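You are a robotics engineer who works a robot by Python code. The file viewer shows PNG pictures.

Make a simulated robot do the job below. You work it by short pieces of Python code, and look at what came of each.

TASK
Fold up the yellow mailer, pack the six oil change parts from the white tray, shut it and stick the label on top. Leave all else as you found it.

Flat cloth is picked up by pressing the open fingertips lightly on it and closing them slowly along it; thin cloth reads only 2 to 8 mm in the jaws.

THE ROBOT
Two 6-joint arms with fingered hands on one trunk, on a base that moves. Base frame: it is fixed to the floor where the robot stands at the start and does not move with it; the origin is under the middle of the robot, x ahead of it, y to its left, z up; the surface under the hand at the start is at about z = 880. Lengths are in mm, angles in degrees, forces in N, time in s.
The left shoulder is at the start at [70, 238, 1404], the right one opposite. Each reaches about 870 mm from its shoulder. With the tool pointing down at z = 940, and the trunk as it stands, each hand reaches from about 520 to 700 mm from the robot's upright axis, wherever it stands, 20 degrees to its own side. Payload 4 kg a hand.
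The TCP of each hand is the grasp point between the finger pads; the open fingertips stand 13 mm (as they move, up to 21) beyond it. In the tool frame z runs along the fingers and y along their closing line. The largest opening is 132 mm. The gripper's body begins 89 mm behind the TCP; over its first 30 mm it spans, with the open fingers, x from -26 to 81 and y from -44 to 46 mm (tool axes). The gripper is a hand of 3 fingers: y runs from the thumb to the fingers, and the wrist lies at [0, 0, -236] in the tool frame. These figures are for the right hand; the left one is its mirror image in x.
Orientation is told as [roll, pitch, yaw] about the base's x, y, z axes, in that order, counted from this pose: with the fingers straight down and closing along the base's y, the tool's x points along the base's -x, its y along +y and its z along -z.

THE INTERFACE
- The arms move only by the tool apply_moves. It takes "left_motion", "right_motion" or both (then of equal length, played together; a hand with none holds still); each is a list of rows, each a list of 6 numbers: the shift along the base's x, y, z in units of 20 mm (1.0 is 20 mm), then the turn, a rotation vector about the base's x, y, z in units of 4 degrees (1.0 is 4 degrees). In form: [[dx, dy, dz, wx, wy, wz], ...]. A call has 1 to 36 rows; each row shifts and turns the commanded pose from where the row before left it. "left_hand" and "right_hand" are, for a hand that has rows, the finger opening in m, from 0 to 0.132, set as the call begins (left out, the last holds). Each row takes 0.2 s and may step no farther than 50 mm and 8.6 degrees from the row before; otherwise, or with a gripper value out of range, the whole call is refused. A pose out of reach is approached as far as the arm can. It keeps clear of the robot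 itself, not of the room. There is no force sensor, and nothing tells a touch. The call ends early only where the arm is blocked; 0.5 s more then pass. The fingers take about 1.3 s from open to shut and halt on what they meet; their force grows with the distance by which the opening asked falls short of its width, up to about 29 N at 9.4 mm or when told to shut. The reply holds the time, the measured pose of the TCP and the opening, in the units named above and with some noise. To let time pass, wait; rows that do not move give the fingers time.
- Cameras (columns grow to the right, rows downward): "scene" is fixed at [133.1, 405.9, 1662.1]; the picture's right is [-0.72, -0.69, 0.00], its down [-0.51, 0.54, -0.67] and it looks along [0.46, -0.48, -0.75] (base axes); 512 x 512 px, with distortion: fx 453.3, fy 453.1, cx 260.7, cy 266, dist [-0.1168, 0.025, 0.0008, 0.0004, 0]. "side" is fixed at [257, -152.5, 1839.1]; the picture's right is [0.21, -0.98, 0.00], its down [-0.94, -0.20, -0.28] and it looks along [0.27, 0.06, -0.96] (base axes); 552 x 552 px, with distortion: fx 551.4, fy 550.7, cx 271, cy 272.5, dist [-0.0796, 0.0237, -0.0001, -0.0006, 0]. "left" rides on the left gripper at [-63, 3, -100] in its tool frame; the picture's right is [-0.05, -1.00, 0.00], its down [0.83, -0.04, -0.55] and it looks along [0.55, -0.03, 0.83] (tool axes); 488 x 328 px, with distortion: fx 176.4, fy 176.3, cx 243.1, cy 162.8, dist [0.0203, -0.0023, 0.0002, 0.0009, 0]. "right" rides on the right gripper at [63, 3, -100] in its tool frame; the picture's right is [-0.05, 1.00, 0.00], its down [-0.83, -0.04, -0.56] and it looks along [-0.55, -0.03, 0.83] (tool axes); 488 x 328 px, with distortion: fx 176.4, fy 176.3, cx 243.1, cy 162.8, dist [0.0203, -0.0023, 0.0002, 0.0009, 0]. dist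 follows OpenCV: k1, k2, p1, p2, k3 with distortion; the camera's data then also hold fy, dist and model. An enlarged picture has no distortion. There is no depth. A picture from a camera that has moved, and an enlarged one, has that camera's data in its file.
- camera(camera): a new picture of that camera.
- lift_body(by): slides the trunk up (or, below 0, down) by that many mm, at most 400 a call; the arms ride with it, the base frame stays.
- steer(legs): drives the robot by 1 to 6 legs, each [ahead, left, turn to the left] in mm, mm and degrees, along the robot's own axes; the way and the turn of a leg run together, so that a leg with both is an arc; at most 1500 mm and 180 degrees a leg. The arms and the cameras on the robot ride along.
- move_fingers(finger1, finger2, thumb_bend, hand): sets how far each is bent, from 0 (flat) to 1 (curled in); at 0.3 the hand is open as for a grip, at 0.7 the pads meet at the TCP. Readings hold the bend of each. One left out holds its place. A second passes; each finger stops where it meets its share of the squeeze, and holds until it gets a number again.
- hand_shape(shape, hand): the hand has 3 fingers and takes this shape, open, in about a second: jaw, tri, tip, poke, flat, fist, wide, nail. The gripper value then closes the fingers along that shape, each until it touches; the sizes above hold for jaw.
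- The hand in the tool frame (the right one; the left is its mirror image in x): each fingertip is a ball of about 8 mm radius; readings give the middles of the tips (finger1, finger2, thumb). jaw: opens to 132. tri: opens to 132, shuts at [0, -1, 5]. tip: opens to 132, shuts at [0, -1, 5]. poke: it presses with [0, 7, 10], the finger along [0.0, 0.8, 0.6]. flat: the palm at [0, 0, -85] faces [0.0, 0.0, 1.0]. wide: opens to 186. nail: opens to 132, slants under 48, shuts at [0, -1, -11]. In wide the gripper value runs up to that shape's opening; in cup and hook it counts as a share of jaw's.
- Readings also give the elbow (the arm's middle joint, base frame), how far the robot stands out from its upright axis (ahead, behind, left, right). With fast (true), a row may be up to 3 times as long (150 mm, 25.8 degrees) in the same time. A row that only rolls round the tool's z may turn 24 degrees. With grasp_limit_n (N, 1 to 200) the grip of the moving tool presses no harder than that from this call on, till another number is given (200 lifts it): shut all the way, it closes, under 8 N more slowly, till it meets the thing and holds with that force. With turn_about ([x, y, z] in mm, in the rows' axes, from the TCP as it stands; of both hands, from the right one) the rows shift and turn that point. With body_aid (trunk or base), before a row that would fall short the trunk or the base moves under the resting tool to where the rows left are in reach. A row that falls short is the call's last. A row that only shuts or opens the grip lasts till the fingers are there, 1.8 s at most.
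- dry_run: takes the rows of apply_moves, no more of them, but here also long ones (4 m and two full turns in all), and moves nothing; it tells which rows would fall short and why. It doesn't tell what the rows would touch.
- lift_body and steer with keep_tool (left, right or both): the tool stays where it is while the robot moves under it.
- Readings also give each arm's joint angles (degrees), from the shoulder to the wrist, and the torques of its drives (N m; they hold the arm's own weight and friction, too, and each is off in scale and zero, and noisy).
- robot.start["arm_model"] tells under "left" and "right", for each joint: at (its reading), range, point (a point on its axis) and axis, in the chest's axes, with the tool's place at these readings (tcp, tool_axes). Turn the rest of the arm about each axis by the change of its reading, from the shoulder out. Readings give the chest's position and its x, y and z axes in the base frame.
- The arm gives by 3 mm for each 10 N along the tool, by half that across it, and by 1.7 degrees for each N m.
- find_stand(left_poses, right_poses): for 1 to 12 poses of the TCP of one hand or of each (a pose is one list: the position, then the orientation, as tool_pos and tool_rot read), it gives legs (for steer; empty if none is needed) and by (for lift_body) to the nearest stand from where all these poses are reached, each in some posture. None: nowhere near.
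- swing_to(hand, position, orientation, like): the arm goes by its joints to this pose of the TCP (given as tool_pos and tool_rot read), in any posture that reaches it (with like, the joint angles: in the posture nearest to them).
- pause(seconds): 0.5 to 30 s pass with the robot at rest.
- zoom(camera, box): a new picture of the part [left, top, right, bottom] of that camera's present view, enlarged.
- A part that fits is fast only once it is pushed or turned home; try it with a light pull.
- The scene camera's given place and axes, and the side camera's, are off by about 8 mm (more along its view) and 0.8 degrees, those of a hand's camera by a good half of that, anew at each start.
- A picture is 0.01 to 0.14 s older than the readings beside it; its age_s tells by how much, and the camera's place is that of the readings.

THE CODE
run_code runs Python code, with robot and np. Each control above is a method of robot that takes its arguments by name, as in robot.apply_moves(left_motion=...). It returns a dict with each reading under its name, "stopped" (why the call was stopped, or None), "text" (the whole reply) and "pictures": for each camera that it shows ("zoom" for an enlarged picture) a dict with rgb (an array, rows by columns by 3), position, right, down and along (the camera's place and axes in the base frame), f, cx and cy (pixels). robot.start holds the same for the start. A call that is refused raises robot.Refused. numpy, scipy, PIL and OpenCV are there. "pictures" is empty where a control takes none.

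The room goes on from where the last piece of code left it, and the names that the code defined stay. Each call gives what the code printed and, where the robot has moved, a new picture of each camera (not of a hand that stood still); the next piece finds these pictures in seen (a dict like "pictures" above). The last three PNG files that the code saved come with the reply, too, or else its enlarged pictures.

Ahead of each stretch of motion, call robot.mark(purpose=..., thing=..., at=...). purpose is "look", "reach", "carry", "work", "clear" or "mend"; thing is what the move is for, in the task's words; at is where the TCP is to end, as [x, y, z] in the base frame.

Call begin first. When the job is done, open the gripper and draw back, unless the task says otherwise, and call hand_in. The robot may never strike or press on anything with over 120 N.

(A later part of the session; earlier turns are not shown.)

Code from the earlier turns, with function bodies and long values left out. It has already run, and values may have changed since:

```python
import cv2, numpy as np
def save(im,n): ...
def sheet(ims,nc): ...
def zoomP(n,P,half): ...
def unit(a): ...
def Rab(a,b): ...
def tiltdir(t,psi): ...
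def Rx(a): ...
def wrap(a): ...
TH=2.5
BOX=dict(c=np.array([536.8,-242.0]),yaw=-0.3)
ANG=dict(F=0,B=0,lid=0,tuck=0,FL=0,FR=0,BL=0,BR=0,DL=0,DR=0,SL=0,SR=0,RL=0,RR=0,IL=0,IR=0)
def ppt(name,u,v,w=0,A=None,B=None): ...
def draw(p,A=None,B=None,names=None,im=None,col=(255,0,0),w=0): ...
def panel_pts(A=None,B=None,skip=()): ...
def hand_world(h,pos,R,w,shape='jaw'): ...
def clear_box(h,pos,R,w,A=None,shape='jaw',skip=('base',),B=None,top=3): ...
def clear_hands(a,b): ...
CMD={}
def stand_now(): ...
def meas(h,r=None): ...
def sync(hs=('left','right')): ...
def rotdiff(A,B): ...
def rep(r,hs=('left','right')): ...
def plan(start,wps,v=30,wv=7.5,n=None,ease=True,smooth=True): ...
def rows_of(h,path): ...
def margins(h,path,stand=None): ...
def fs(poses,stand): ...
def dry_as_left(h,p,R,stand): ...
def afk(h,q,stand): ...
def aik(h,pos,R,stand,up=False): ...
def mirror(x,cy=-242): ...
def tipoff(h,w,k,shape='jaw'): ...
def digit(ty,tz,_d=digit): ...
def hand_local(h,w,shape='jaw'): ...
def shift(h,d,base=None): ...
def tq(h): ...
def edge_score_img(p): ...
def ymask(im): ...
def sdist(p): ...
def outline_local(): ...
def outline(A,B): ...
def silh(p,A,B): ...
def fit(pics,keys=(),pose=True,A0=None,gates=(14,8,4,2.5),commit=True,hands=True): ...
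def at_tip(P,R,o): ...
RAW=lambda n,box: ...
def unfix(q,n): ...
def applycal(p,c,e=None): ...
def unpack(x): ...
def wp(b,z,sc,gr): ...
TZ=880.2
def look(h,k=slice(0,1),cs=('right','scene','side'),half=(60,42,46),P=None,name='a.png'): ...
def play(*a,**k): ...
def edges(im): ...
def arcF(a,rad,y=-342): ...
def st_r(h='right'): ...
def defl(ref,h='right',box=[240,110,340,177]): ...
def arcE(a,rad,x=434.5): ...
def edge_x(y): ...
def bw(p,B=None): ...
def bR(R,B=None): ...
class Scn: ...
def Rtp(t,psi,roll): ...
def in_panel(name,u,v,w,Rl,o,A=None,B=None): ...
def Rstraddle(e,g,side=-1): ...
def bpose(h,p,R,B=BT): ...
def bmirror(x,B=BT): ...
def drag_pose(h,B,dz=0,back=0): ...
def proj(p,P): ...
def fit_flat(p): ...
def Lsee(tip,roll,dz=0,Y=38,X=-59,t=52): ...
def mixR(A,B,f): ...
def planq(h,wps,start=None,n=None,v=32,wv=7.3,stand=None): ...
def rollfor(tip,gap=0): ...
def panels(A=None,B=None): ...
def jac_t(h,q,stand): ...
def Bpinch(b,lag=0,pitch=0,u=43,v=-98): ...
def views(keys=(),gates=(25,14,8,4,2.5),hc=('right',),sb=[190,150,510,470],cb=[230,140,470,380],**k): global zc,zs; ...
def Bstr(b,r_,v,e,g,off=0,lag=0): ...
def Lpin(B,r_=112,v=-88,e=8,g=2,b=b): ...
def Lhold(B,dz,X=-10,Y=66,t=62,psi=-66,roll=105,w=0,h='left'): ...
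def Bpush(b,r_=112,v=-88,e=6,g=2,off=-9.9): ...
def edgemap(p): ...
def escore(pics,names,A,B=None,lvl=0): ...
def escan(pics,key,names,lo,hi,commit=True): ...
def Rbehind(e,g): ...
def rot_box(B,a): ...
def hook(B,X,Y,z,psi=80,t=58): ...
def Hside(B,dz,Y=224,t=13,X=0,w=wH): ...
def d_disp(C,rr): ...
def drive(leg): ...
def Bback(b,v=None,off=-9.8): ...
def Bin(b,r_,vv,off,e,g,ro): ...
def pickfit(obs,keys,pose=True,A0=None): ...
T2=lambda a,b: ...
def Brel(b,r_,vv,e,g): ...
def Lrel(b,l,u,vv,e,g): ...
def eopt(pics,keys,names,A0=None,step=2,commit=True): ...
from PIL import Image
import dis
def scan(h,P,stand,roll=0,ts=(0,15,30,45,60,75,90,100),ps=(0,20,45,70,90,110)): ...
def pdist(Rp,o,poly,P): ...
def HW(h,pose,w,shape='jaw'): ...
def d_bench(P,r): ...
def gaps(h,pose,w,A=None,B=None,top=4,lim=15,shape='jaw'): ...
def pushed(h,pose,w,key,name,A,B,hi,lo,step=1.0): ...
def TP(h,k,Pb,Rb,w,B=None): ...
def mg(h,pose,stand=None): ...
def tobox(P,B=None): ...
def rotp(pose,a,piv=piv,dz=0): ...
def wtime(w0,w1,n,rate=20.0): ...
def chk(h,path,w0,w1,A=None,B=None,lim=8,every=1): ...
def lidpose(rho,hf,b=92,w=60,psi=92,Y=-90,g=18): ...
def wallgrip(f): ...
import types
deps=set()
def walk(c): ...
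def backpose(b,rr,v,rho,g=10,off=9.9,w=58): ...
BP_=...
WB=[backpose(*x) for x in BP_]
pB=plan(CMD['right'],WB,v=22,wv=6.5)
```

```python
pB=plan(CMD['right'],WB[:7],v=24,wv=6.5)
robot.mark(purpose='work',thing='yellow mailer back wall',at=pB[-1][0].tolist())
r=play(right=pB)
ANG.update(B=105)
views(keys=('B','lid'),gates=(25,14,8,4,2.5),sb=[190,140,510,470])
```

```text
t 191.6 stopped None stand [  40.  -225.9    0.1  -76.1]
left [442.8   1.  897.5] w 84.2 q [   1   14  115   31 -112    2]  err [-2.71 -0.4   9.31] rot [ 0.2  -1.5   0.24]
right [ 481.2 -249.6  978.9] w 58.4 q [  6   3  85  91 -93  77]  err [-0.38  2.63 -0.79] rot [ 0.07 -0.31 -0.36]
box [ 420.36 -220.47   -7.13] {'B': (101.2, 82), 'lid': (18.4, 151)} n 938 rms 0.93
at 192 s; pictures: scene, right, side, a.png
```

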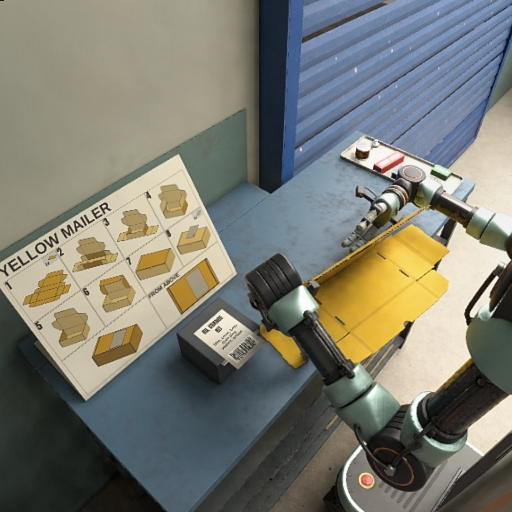

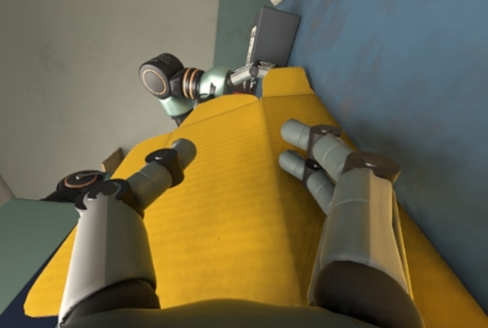

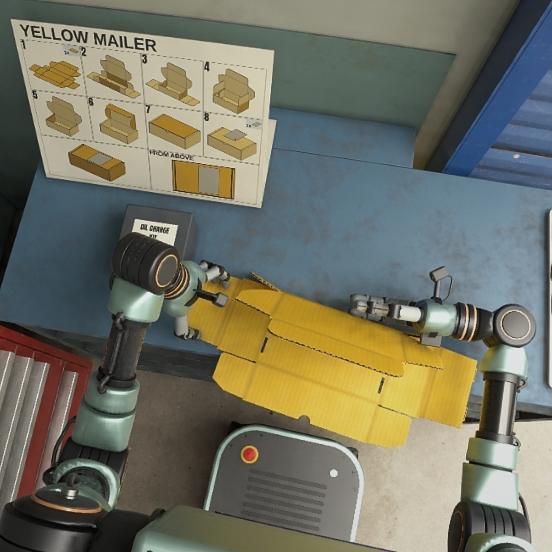

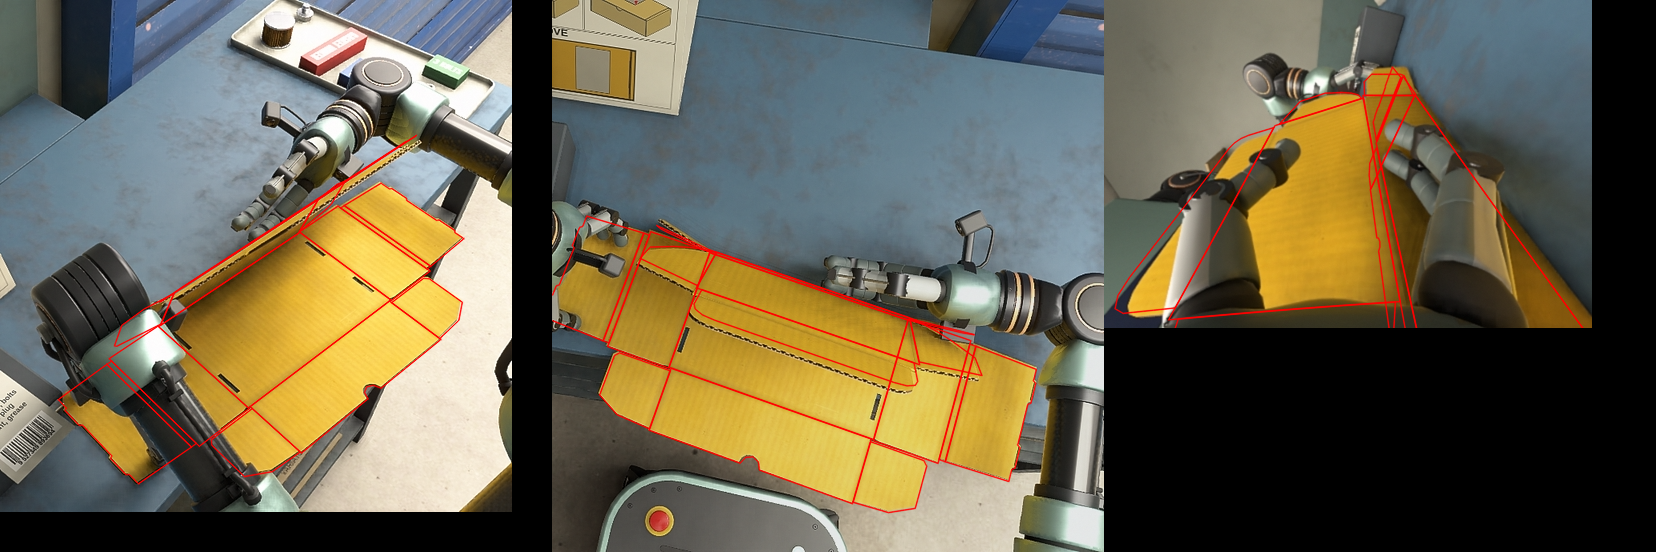

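```python
pm=meas('right'); Pc=pm[0]+pm[1]@np.array([-10,0,-125.])
za=zoomP('side',Pc,36); zb=zoomP('scene',Pc,34)
def axes(p,pm):
    from PIL import ImageDraw
    im=Image.fromarray(p['rgb']); d=ImageDraw.Draw(im)
    Pw,rr,N_=HW('right',pm,58)
    for Q,q in zip(Pw,rr):
        u=proj(p,Q); u=np.ravel(u); f_=p['f']*q/np.dot(Q-p['position'],p['along']); d.ellipse([u[0]-f_,u[1]-f_,u[0]+f_,u[1]+f_],outline=(255,0,0))
    return np.array(im)
save(sheet([za['rgb'],zb['rgb'],axes(za,pm),axes(zb,pm)],2),'a.png')
```

```text
at 192 s; pictures: a.png
```

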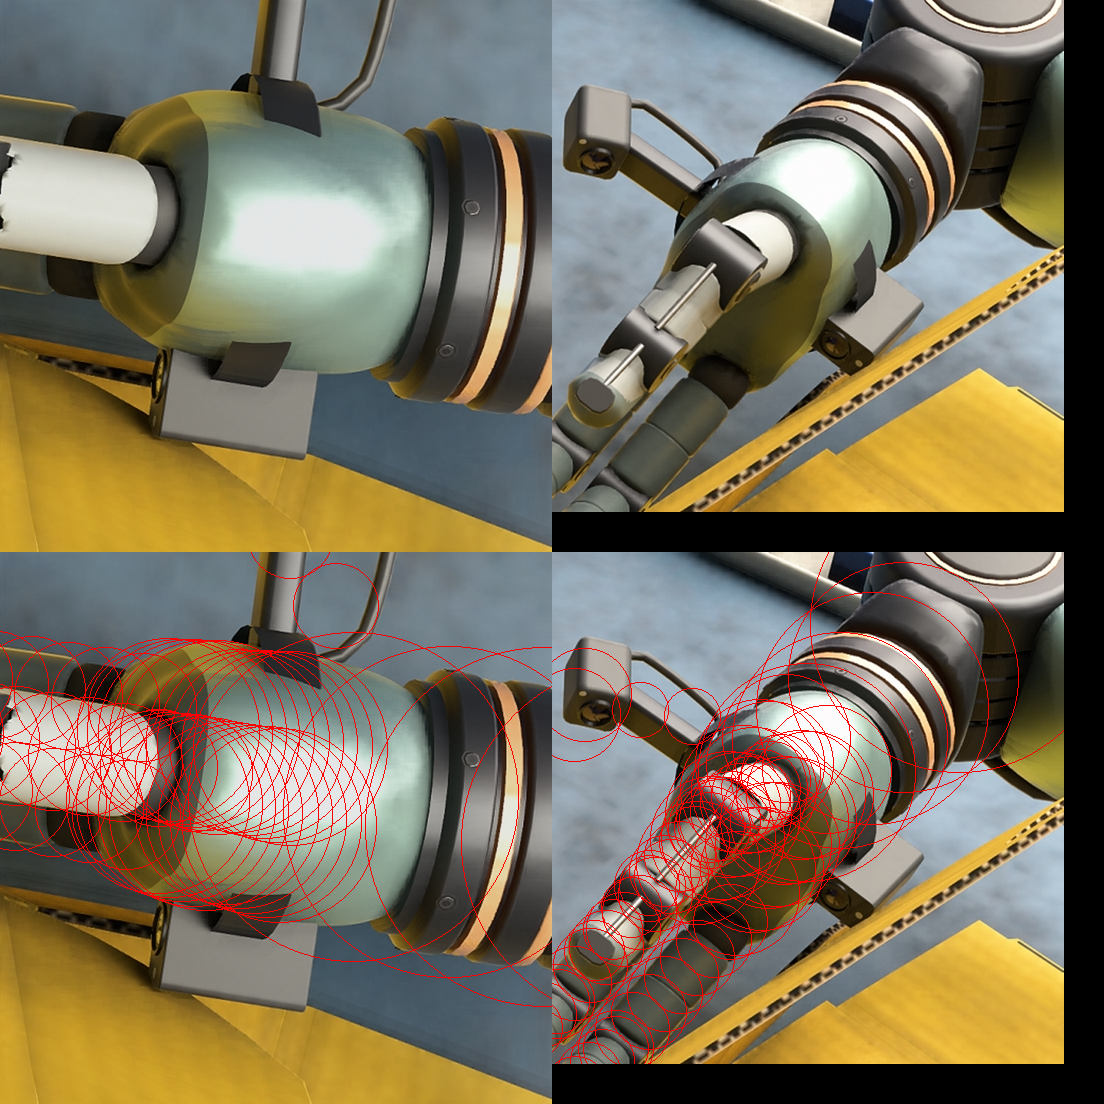

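```python
pa=plan(CMD['right'],[backpose(122,56,-22,-28),backpose(139,55,-22,-42)],v=14,wv=6)
pb=plan(pa[-1],[backpose(122,57,-24,-28),backpose(100,60,-30,-10),backpose(80,63,-42,6,8,11),backpose(70,65,-58,13,7,14)],v=22,wv=7)
pp=pa+[pa[-1]]*4+pb
print(len(pp))
robot.mark(purpose='work',thing='yellow mailer back wall',at=pp[-1][0].tolist())
r=play(right=pp)
ANG.update(B=80,lid=14)
views(keys=('B','lid'),gates=(25,14,8,4,2.5),sb=[190,140,510,470])
```

```text
22
t 196.5 stopped None stand [  40.  -225.9    0.1  -76.1]
left [443.3   0.9 897.4] w 83.7 q [   1   14  115   31 -112    2]  err [-2.21 -0.5   9.21] rot [ 0.22 -1.4   0.11]
right [ 532.4 -296.5  971.9] w 58.4 q [ 15   8  68 100 -93  96]  err [-1.91  0.58  0.32] rot [ 0.05 -0.2  -0.21]
box [ 420.11 -220.13   -6.94] {'B': (70.8, 0), 'lid': (16.9, 7)} n 673 rms 1.09
at 197 s; pictures: scene, right, side, a.png
```

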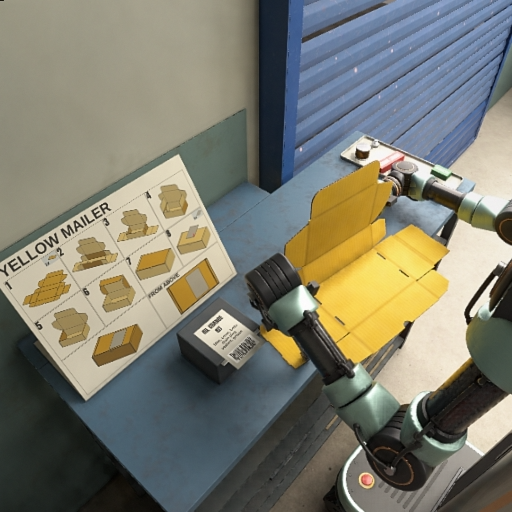

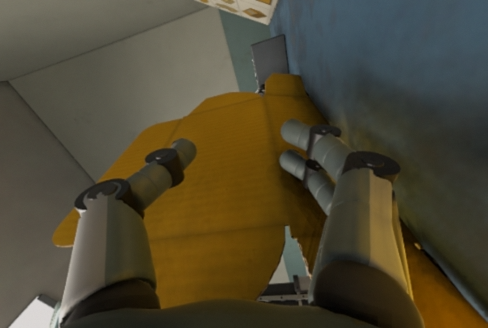

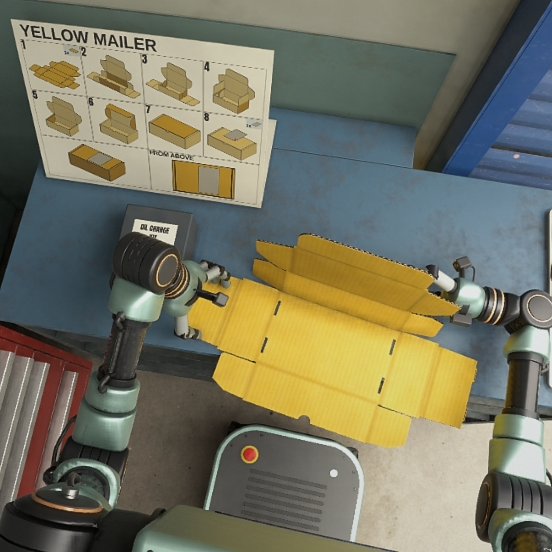

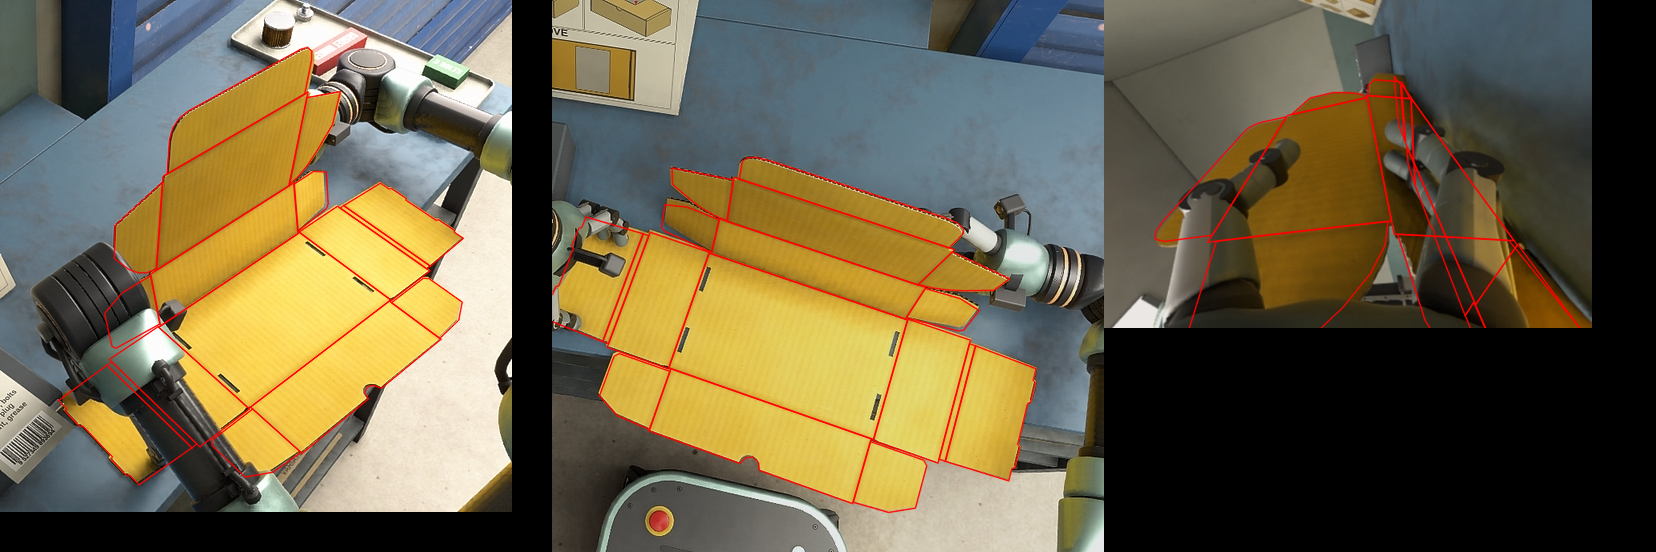

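```python
pa=plan(CMD['right'],[backpose(85,61,-40,2,9),backpose(105,58,-30,-14),backpose(122,56,-28,-28),backpose(143,55,-28,-45)],v=22,wv=7)
robot.mark(purpose='work',thing='yellow mailer back wall',at=pa[-1][0].tolist())
r=play(right=pa)
ANG.update(B=143,lid=20)
views(keys=('B','lid'),gates=(14,8,4,2.5),sb=[190,170,510,490],commit=False)
```

```text
t 199.2 stopped None stand [  40.1 -225.9    0.1  -76.1]
left [443.    1.1 897.5] w 84.0 q [   1   14  115   31 -112    2]  err [-2.51 -0.3   9.31] rot [ 0.16 -1.69  0.09]
right [ 427.6 -248.4  958.2] w 59.0 q [ -6   3  99  86 -89  47]  err [0.53 2.56 0.18] rot [ 0.04 -0.65 -0.37]
box [ 420.7  -220.14   -7.56] {'B': (146.1, 44), 'lid': (8.5, 2)} n 501 rms 1.11
at 200 s; pictures: scene, right, side, a.png
```

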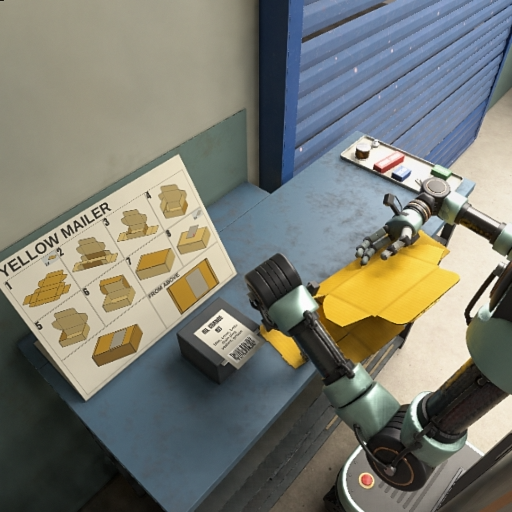

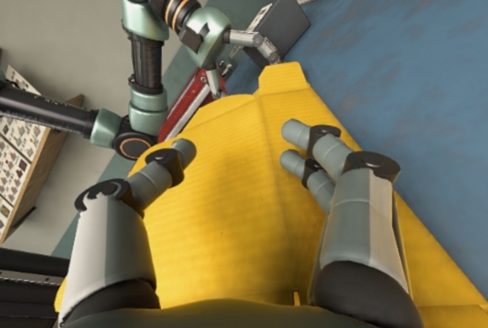

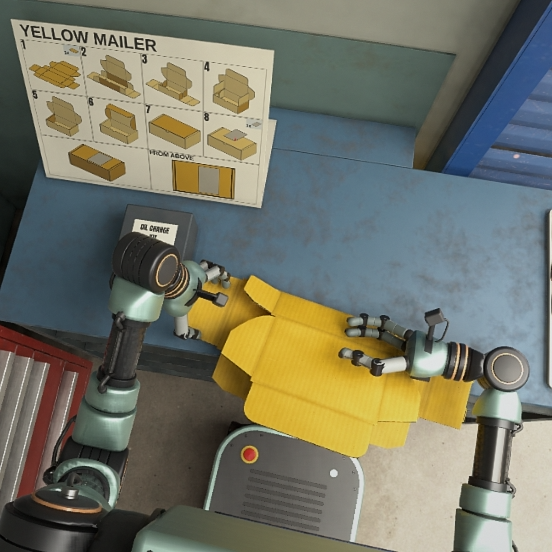

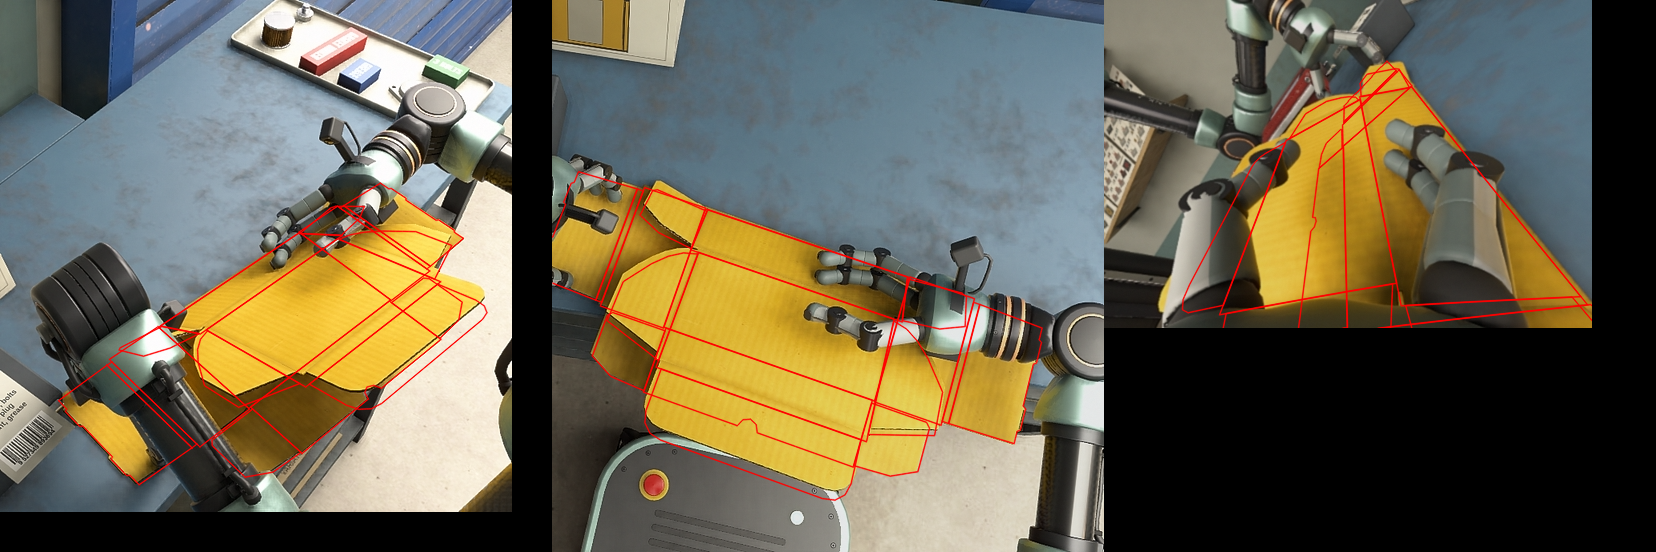

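```python
r=robot.pause(seconds=10)
Pq=ppt('B',68.7,110.7,0,ANG,BOX)
za=zoomP('side',Pq,40); zb=zoomP('scene',ppt('tuck',0,0,0,ANG,BOX),70); zd=zoomP('side',ppt('tuck',0,0,0,ANG,BOX),95)
A_={**ANG,'B':141,'lid':13,'BL':-20}
save(sheet([draw(za,A_),draw(zb,A_),draw(zd,A_),za['rgb'],zb['rgb'],zd['rgb']],3),'a.png')
```

```text
at 210 s; pictures: scene, side, a.png
```

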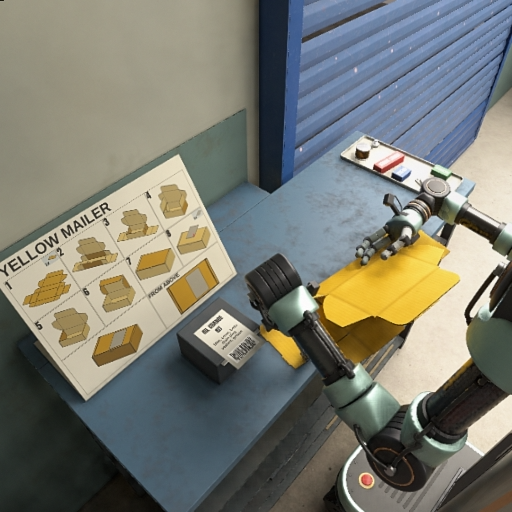

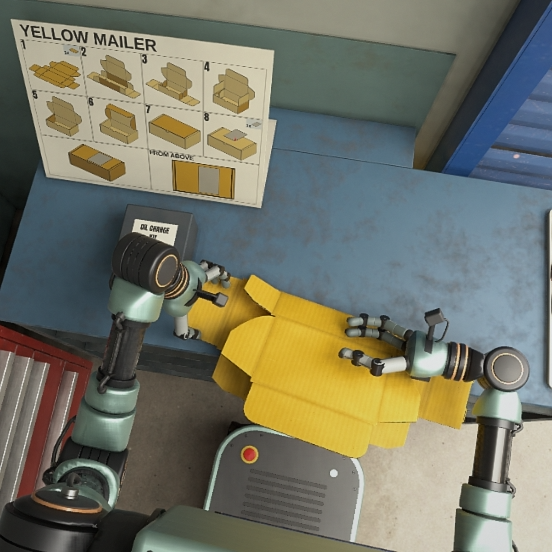

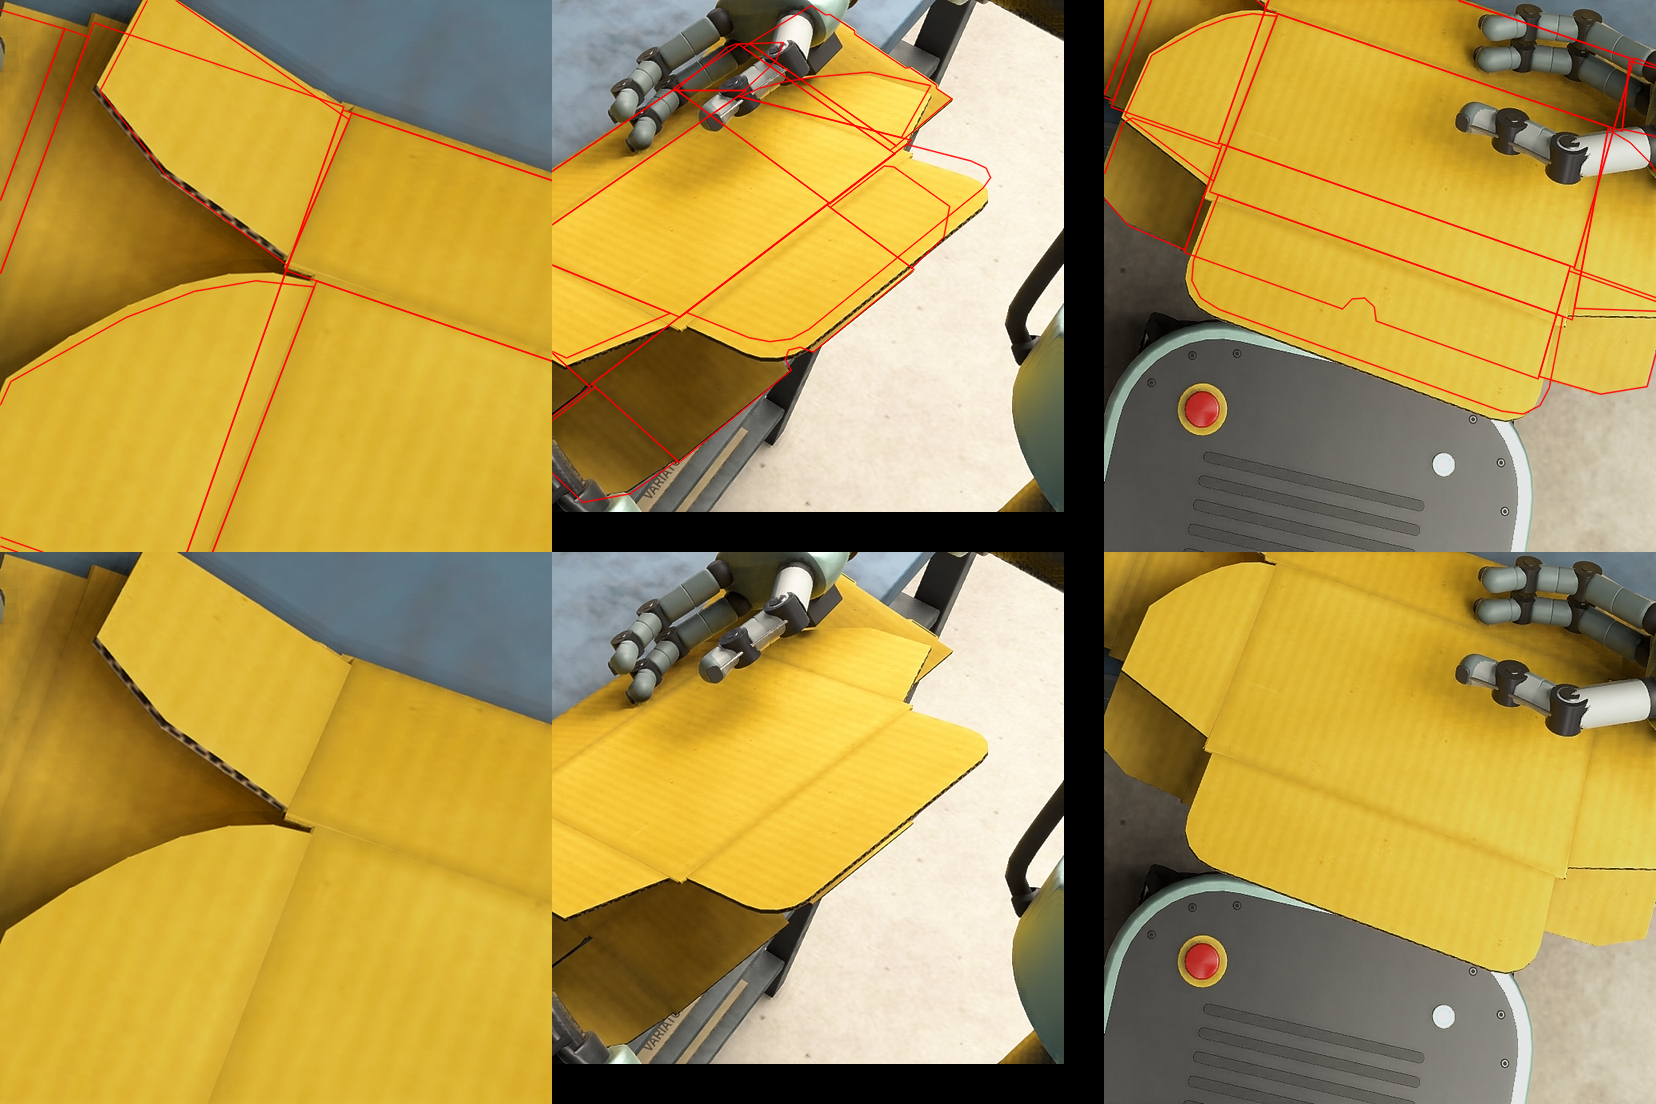

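```python
pb=plan(CMD['right'],[backpose(122,57,-30,-28),backpose(100,60,-36,-10),backpose(82,63,-50,5,8,11),backpose(72,64,-70,12,7,14)],v=18,wv=6)
robot.mark(purpose='work',thing='yellow mailer back wall',at=pb[-1][0].tolist())
r=play(right=pb)
ANG.update(B=80,lid=17,BL=-12,BR=-5)
views(keys=('B','lid'),gates=(25,14,8,4,2.5),sb=[190,140,510,470])
```

```text
t 212.9 stopped None stand [  40.  -225.9    0.1  -76.1]
left [443.2   0.8 897.8] w 83.3 q [   1   14  115   31 -112    2]  err [-2.31 -0.6   9.61] rot [ 0.18 -1.59 -0.04]
right [ 527.4 -306.1  972.4] w 58.7 q [ 14  10  69 101 -93  95]  err [-2.62  1.74  0.2 ] rot [-0.01  0.09 -0.17]
box [ 419.47 -219.97   -7.29] {'B': (74.8, 0), 'lid': (16.6, 6)} n 663 rms 1.12
at 213 s; pictures: scene, right, side, a.png
```

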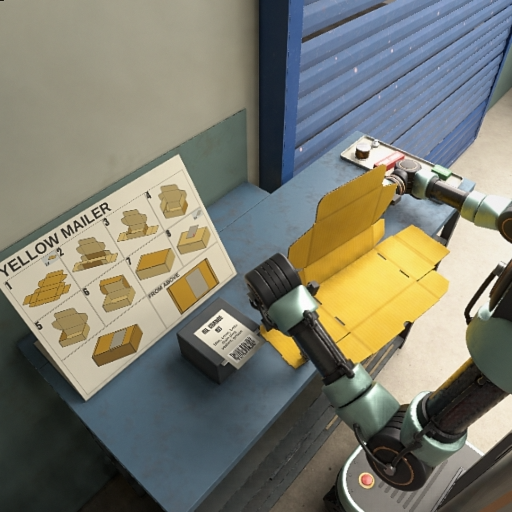

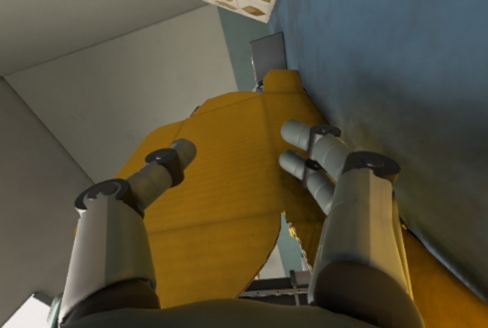

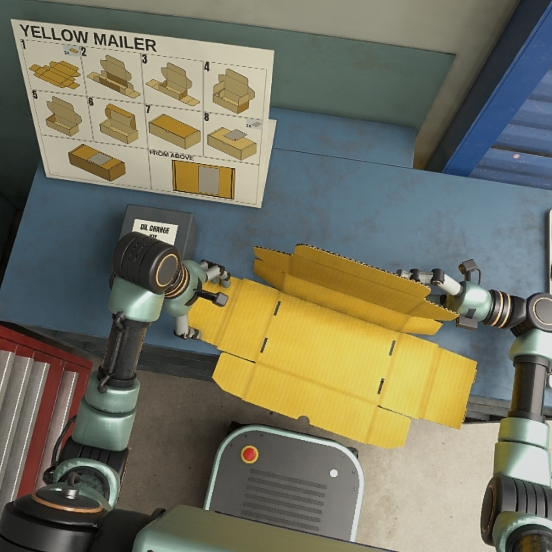

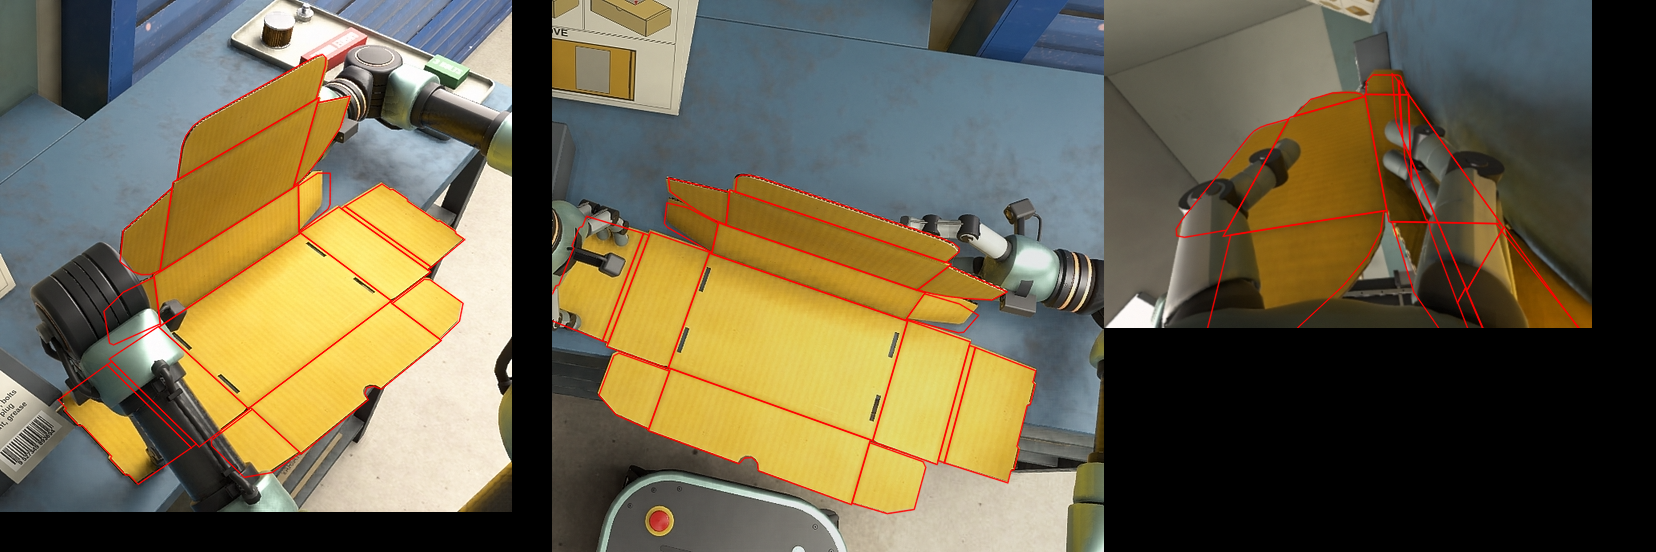

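```python
WB=[backpose(88,61,-50,0,11),backpose(108,58,-38,-16,15),backpose(130,56,-34,-33,21),backpose(147,55,-34,-46,26),backpose(157,55,-34,-54,28)]
for b,p in zip((88,108,130,147,157),WB):
    A_={**ANG,'B':b,'lid':19,'BR':-40 if b>140 else -15}
    print(b,mg('right',p),pushed('right',p,58,'B','B',A_,BOX,179,30),gaps('right',p,58,A_,None,4,15))
pa=plan(CMD['right'],WB,v=20,wv=7)
robot.mark(purpose='work',thing='yellow mailer back wall',at=pa[-1][0].tolist())
r=play(right=pa)
ANG.update(B=152,lid=20,BL=-35,BR=-35)
Pq=ppt('B',68.7,110.7,0,ANG,BOX)
za=zoomP('side',Pq,40); zb=zoomP('scene',ppt('lid',60,0,0,ANG,BOX),80); zd=zoomP('side',ppt('lid',60,0,0,ANG,BOX),120)
save(sheet([draw(za),draw(zb),draw(zd)],3),'a.png'); print(r['right_fingertips'],tq('right'))
```

```text
88 (19, [12, 8, 75, 98, -96, 87]) (88.0, 'f2tip', 60, -49) [(-0.0, 'B', 'f2tip', 60, -49), (2.6, 'lid', 'f2tip', -10, -49), (4.8, 'BR', 'palm', 53, 72)]
108 (17, [8, 6, 83, 91, -98, 76]) (108.0, 'f2tip', 58, -37) [(-0.0, 'B', 'f2tip', 58, -37), (4.6, 'lid', 'f2tip', -13, -38), (12.2, 'BR', 'palm', 42, 69)]
130 (14, [4, 4, 93, 81, -100, 64]) (130.0, 'f2tip', 56, -33) [(-0.0, 'B', 'f2tip', 56, -33), (6.2, 'lid', 'f2tip', -15, -33)]
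147 (14, [-1, 1, 102, 71, -101, 54]) (147.0, 'f2tip', 55, -33) [(-0.0, 'B', 'f2tip', 55, -33), (7.0, 'lid', 'f2tip', -16, -33)]
157 (15, [-5, 0, 107, 65, -99, 47]) (157.0, 'f2tip', 55, -34) [(-0.0, 'B', 'f2tip', 55, -34), (7.0, 'lid', 'f2tip', -16, -34)]
t 216.0 stopped None stand [  40.1 -225.9    0.1  -75.9]
left [443.9   2.  898.8] w 83.7 q [   1   14  115   31 -112    1]  err [-1.61  0.6  10.61] rot [ 0.19 -1.5  -0.56]
right [ 413.3 -245.3  949.4] w 57.5 q [ -5  -1 108  65 -99  46]  err [2.02 3.04 6.1 ] rot [ 0.44 -1.74 -0.06]
[[11.6, 36.5, 6.2], [-12.5, 33.7, 4.2], [-0.1, -39.4, 4.4]] [-2.54  3.6  -1.75 -1.38 -3.29  0.77]
at 219 s; pictures: scene, right, side, a.png
```

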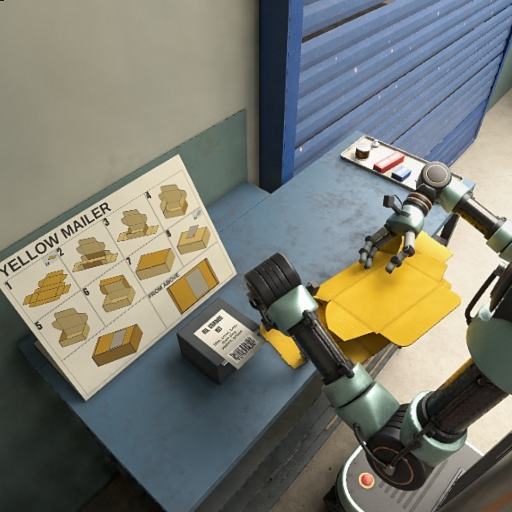

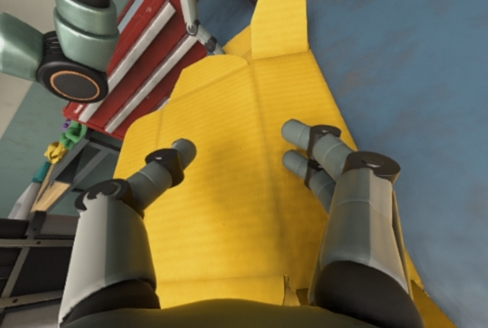

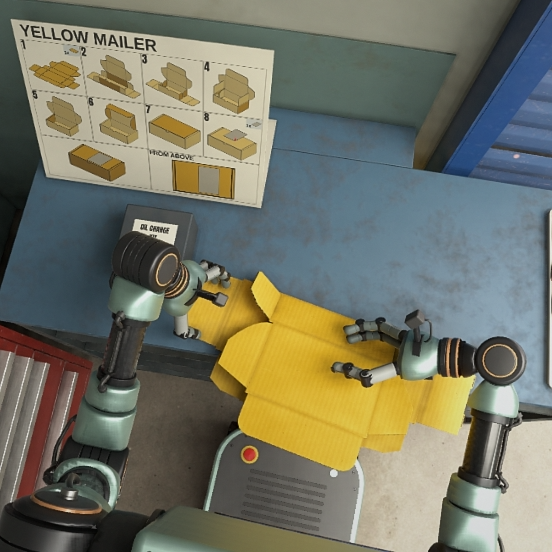

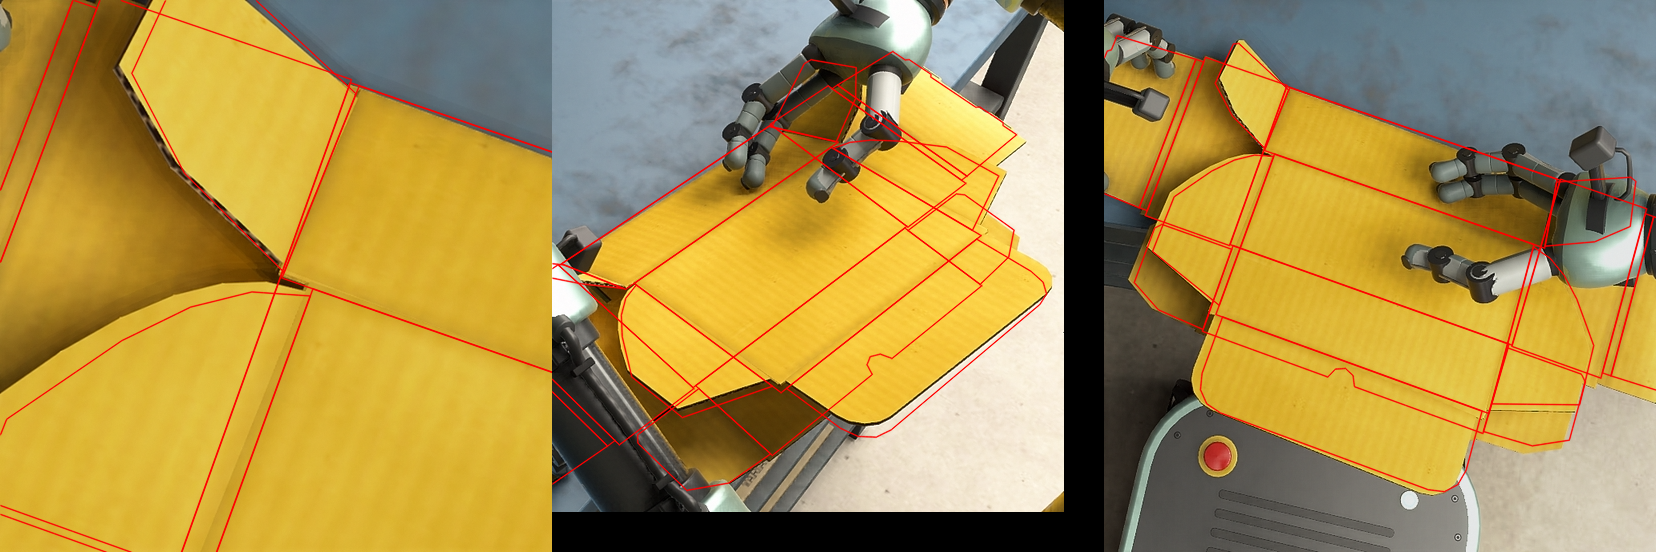

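```python
pb=plan(CMD['right'],[backpose(143,56,-36,-44,26),backpose(122,58,-42,-27,22),backpose(100,60,-52,-9,20),backpose(84,63,-66,5,20,12),backpose(76,64,-84,10,20,17)],v=17,wv=6)
for p in pb[-3:]: print(mg('right',p),gaps('right',p,58,{**ANG,'B':86,'lid':17,'BR':-25},None,3,20))
robot.mark(purpose='work',thing='yellow mailer back wall',at=pb[-1][0].tolist())
r=play(right=pb)
ANG.update(B=87,lid=17,BL=-25,BR=-25)
views(keys=('B','lid','BL','BR'),gates=(25,14,8,4,2.5),sb=[190,140,510,470])
```

```text
(8, [22, 8, 58, 97, -107, 87]) [(6.3, 'B', 'f2tip', 62, -68), (7.5, 'lid', 'f2tip', -10, -68), (12.2, 'BR', 'f2', 57, 59)]
(6, [25, 9, 52, 98, -108, 87]) [(14.1, 'B', 'f2tip', 61, -78), (14.8, 'BR', 'f2', 61, 53), (15.3, 'lid', 'f2tip', -14, -78)]
(6, [26, 9, 49, 99, -109, 86]) [(15.9, 'BR', 'f2', 60, 49), (17.9, 'B', 'f2tip', 60, -83), (19.2, 'lid', 'f2tip', -16, -83)]
t 223.2 stopped None stand [  40.  -225.9    0.1  -76.1]
left [444.2   1.7 898.7] w 83.0 q [   1   14  115   31 -112    1]  err [-1.31  0.3  10.51] rot [ 0.27 -1.61 -0.34]
right [ 522.9 -318.6  973.8] w 58.8 q [  25    9   51   99 -108   86]  err [-2.83  0.91 -0.34] rot [ 0.05 -0.29 -0.35]
box [ 415.19 -219.47   -8.43] {'B': (84.7, 57), 'lid': (20.6, 80), 'BL': (-20.0, 41), 'BR': (-15.2, 64)} n 855 rms 1.08
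at 223 s; pictures: scene, right, side, a.png
```

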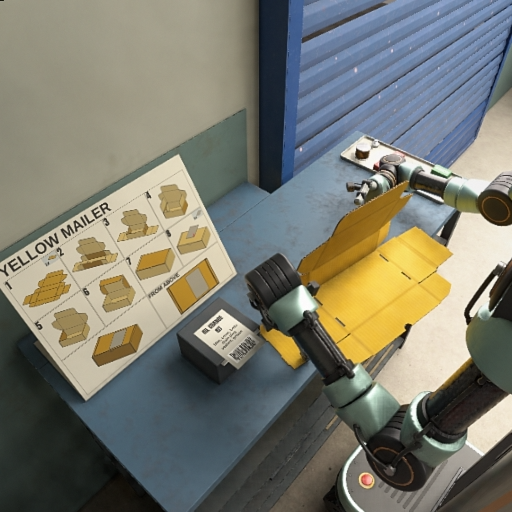

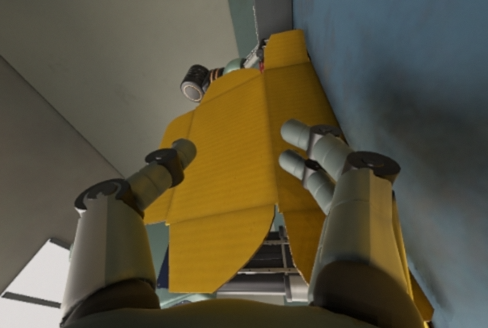

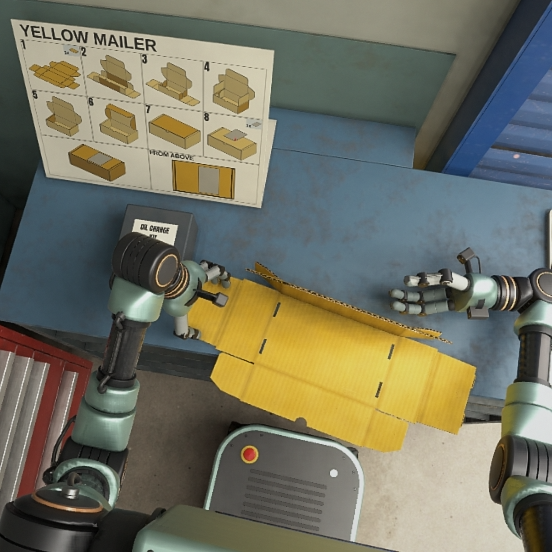

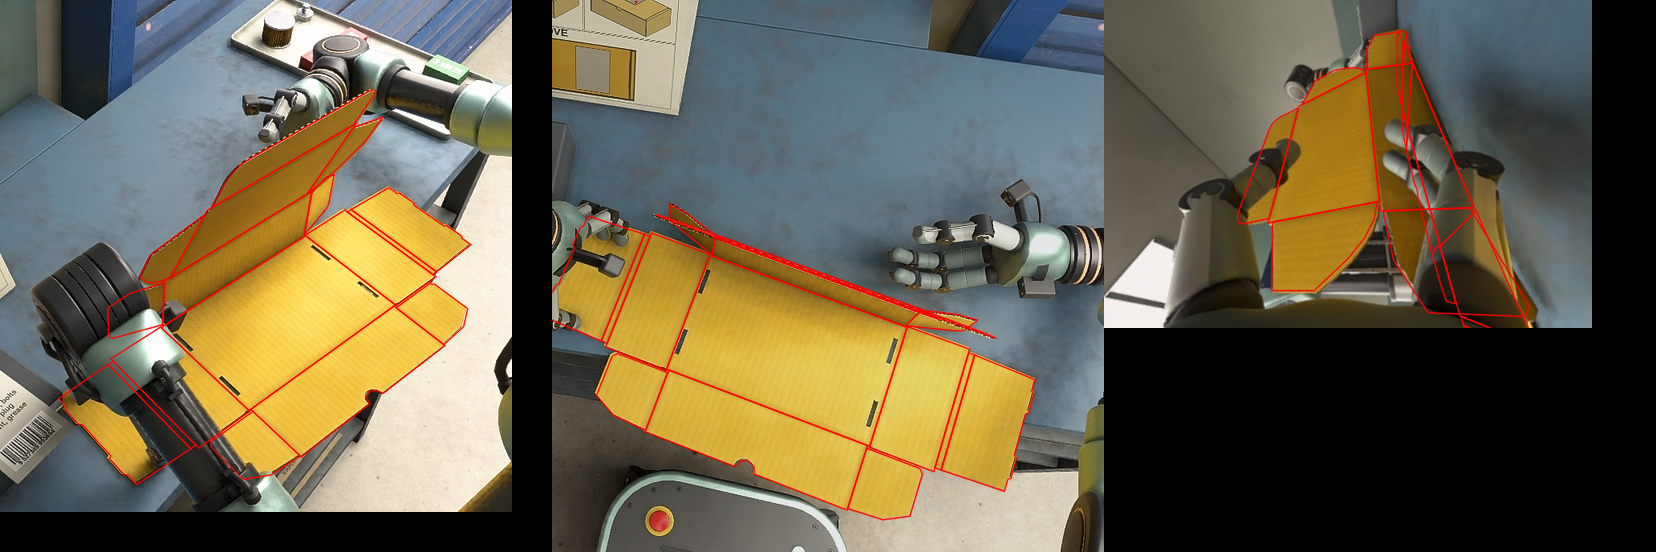

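```python
def Lbase(t,X=20,Y=130,w=75,dz=0,side=0):
    Rb=Rx(side)@Rab(tiltdir(t,0),(0,-1,0))
    o=np.mean([tipoff('left',w,k) for k in ('f1','f2')],0); o=(o+tipoff('left',w,'th'))/2
    R=bR(Rb,BOX); pos=bw((X,Y,0),BOX)-R@o
    zmin=min((pos+R@tipoff('left',w,k))[2] for k in ('f1','f2','th'))
    return (pos+np.array([0,0,TZ+TH+8.3+dz-zmin]),R)
RP={'e0':TP('right','th',(100,-150,32),Rtp(82,90,-105),24),
    'e3':TP('right',None,(54,-66,38),Rtp(82,90,-105),24),
    'l0':lidpose(-45,60,b=88,w=58,g=8,psi=89,Y=-98),'l1':lidpose(10,56,b=88,w=58,g=15,psi=92,Y=-98),
    'f0':TP('right',None,(-122,-60,-22),Rtp(90,68,-90),24),'f1':TP('right',None,(-80,-60,55),Rtp(85,68,-90),24),'f2':TP('right',None,(-25,-60,50),Rtp(55,80,-90),24),
    'r0':TP('right',None,(-100,-150,35),Rtp(82,90,-90),24),'r1':TP('right',None,(-54,-66,35),Rtp(82,90,-90),24),
    's0':TP('right',None,(-45,-195,-22),Rtp(95,45,-90),55),'s1':TP('right',None,(0,-125,85),Rtp(88,85,0),55),'s2':TP('right',None,(0,-105,48),Rtp(28,90,0),8)}
res=[]
for t in (0,8,15):
  Lp=Lbase(t)
  for bx in range(-80,61,20):
    for by in range(-300,-199,20):
      for hd in (-10,-5,0,5):
        for dz in (-80,-40,0,40):
            S=(bx,by,hd,dz); a=aik('left',*Lp,S); m=a[0][1] if a else -99
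            if m<3: continue
            for k,pp_ in RP.items():
                a=aik('right',*pp_,S); m=min(m,a[0][1] if a else -99)
                if m<0: break
            res.append((round(m,1),t,S))
res.sort(reverse=True); print(res[:14])
m,t,S=res[0]; print(mg('left',Lbase(t),S)); 
for k,pp_ in RP.items(): print(k,mg('right',pp_,S))
```

```text
[(-0.0, 15, (-40, -260, -5, -40)), (-0.0, 15, (-60, -280, -10, -80)), (-0.0, 8, (-40, -260, -5, -40)), (-0.0, 8, (-60, -280, -10, -80)), (-0.0, 0, (-40, -260, -5, -40)), (-0.1, 15, (40, -280, -10, 0)), (-0.1, 15, (0, -260, -5, -40)), (-0.1, 15, (-20, -260, -5, -40)), (-0.1, 8, (40, -280, -10, 0)), (-0.1, 8, (0, -260, -5, -40)), (-0.1, 8, (-20, -260, -5, -40)), (-0.1, 0, (40, -280, -10, 0)), (-0.1, 0, (0, -260, -5, -40)), (-0.1, 0, (-20, -260, -5, -40))]
(8, [2, -6, 108, -5, -95, -95])
e0 (1, [38, 7, 22, 87, -90, -45])
e3 (18, [17, -2, 57, 82, -84, -30])
l0 (25, [9, 2, 76, 87, -80, 41])
l1 (24, [25, 1, 60, 76, -90, 95])
f0 (6, [-22, -7, 78, 98, -68, -37])
f1 (0, [-24, -10, 100, 82, -66, -14])
f2 (-14, [-7, -15, 105, 39, -86, 11])
r0 (30, [-13, 10, 90, 93, -85, -13])
r1 (16, [-4, -3, 82, 80, -85, -12])
s0 (27, [-20, 4, 72, 132, -59, -51])
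s1 (29, [0, 6, 82, 95, -82, 82])
s2 (-29, [5, -21, 103, 7, -106, 97])
at 223 s; pictures: none, as the robot has not moved
```

```python
RP['f0']=TP('right',None,(-122,-75,-22),Rtp(90,72,-90),24)
RP['f1']=TP('right',None,(-80,-75,55),Rtp(85,75,-90),24)
RP['f2']=TP('right',None,(-25,-75,50),Rtp(60,88,-90),24)
RP['s2']=TP('right',None,(0,-107,48),Rtp(33,90,0),8)
RP['e0']=TP('right','th',(92,-150,32),Rtp(80,85,-105),24)
res=[]
for t in (0,10):
  Lp=Lbase(t,Y=158,w=125)
  for bx in range(-100,61,20):
    for by in range(-290,-179,10):
      for hd in (-15,-10,-5,0,5):
        for dz in (-160,-120,-80,-40,0):
            S=(bx,by,hd,dz); a=aik('left',*Lp,S); m=a[0][1] if a else -99
            if m<1: continue
            for k in ('s2','e0','f2','f1','f0','e3','r1','l0','l1','r0','s0','s1'):
                a=aik('right',*RP[k],S); m=min(m,a[0][1] if a else -99)
                if m<0: break
            res.append((round(m,1),t,S))
res.sort(reverse=True); print(res[:14])
m,t,S=res[0]; print(mg('left',Lbase(t,Y=158,w=125),S)); 
for k,pp_ in RP.items(): print(k,mg('right',pp_,S))
```

```text
[(8.0, 0, (-100, -280, 5, -40)), (7.3, 0, (-100, -280, 5, -80)), (7.0, 0, (-100, -290, 5, -40)), (6.7, 0, (-100, -240, 0, -80)), (6.6, 10, (-100, -290, 5, -40)), (6.2, 0, (-80, -250, 0, -40)), (5.6, 0, (-60, -290, 5, 0)), (5.4, 0, (-100, -250, 0, -80)), (5.3, 0, (-80, -290, 5, -40)), (5.2, 10, (-100, -290, 5, -80)), (5.2, 0, (-100, -290, 5, -80)), (5.0, 10, (-100, -250, 0, -80)), (4.9, 0, (-100, -270, 5, -40)), (4.3, 0, (-80, -250, 0, -80))]
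(7, [31, -9, 68, -8, -99, -100])
e0 (8, [28, 14, 38, 97, -81, -36])
e3 (19, [21, 6, 51, 91, -78, -32])
l0 (32, [12, 10, 72, 96, -73, 40])
l1 (21, [29, 9, 53, 84, -85, 94])
f0 (21, [-17, -1, 75, 107, -63, -36])
f1 (24, [-16, 2, 95, 92, -61, -11])
f2 (25, [1, 2, 95, 60, -80, 13])
r0 (38, [-12, 16, 87, 101, -76, -13])
r1 (26, [-1, 4, 79, 89, -76, -11])
s0 (20, [-18, 6, 71, 143, -53, -56])
s1 (36, [2, 13, 79, 104, -74, 81])
s2 (11, [10, -4, 98, 28, -99, 111])
at 223 s; pictures: none, as the robot has not moved
```

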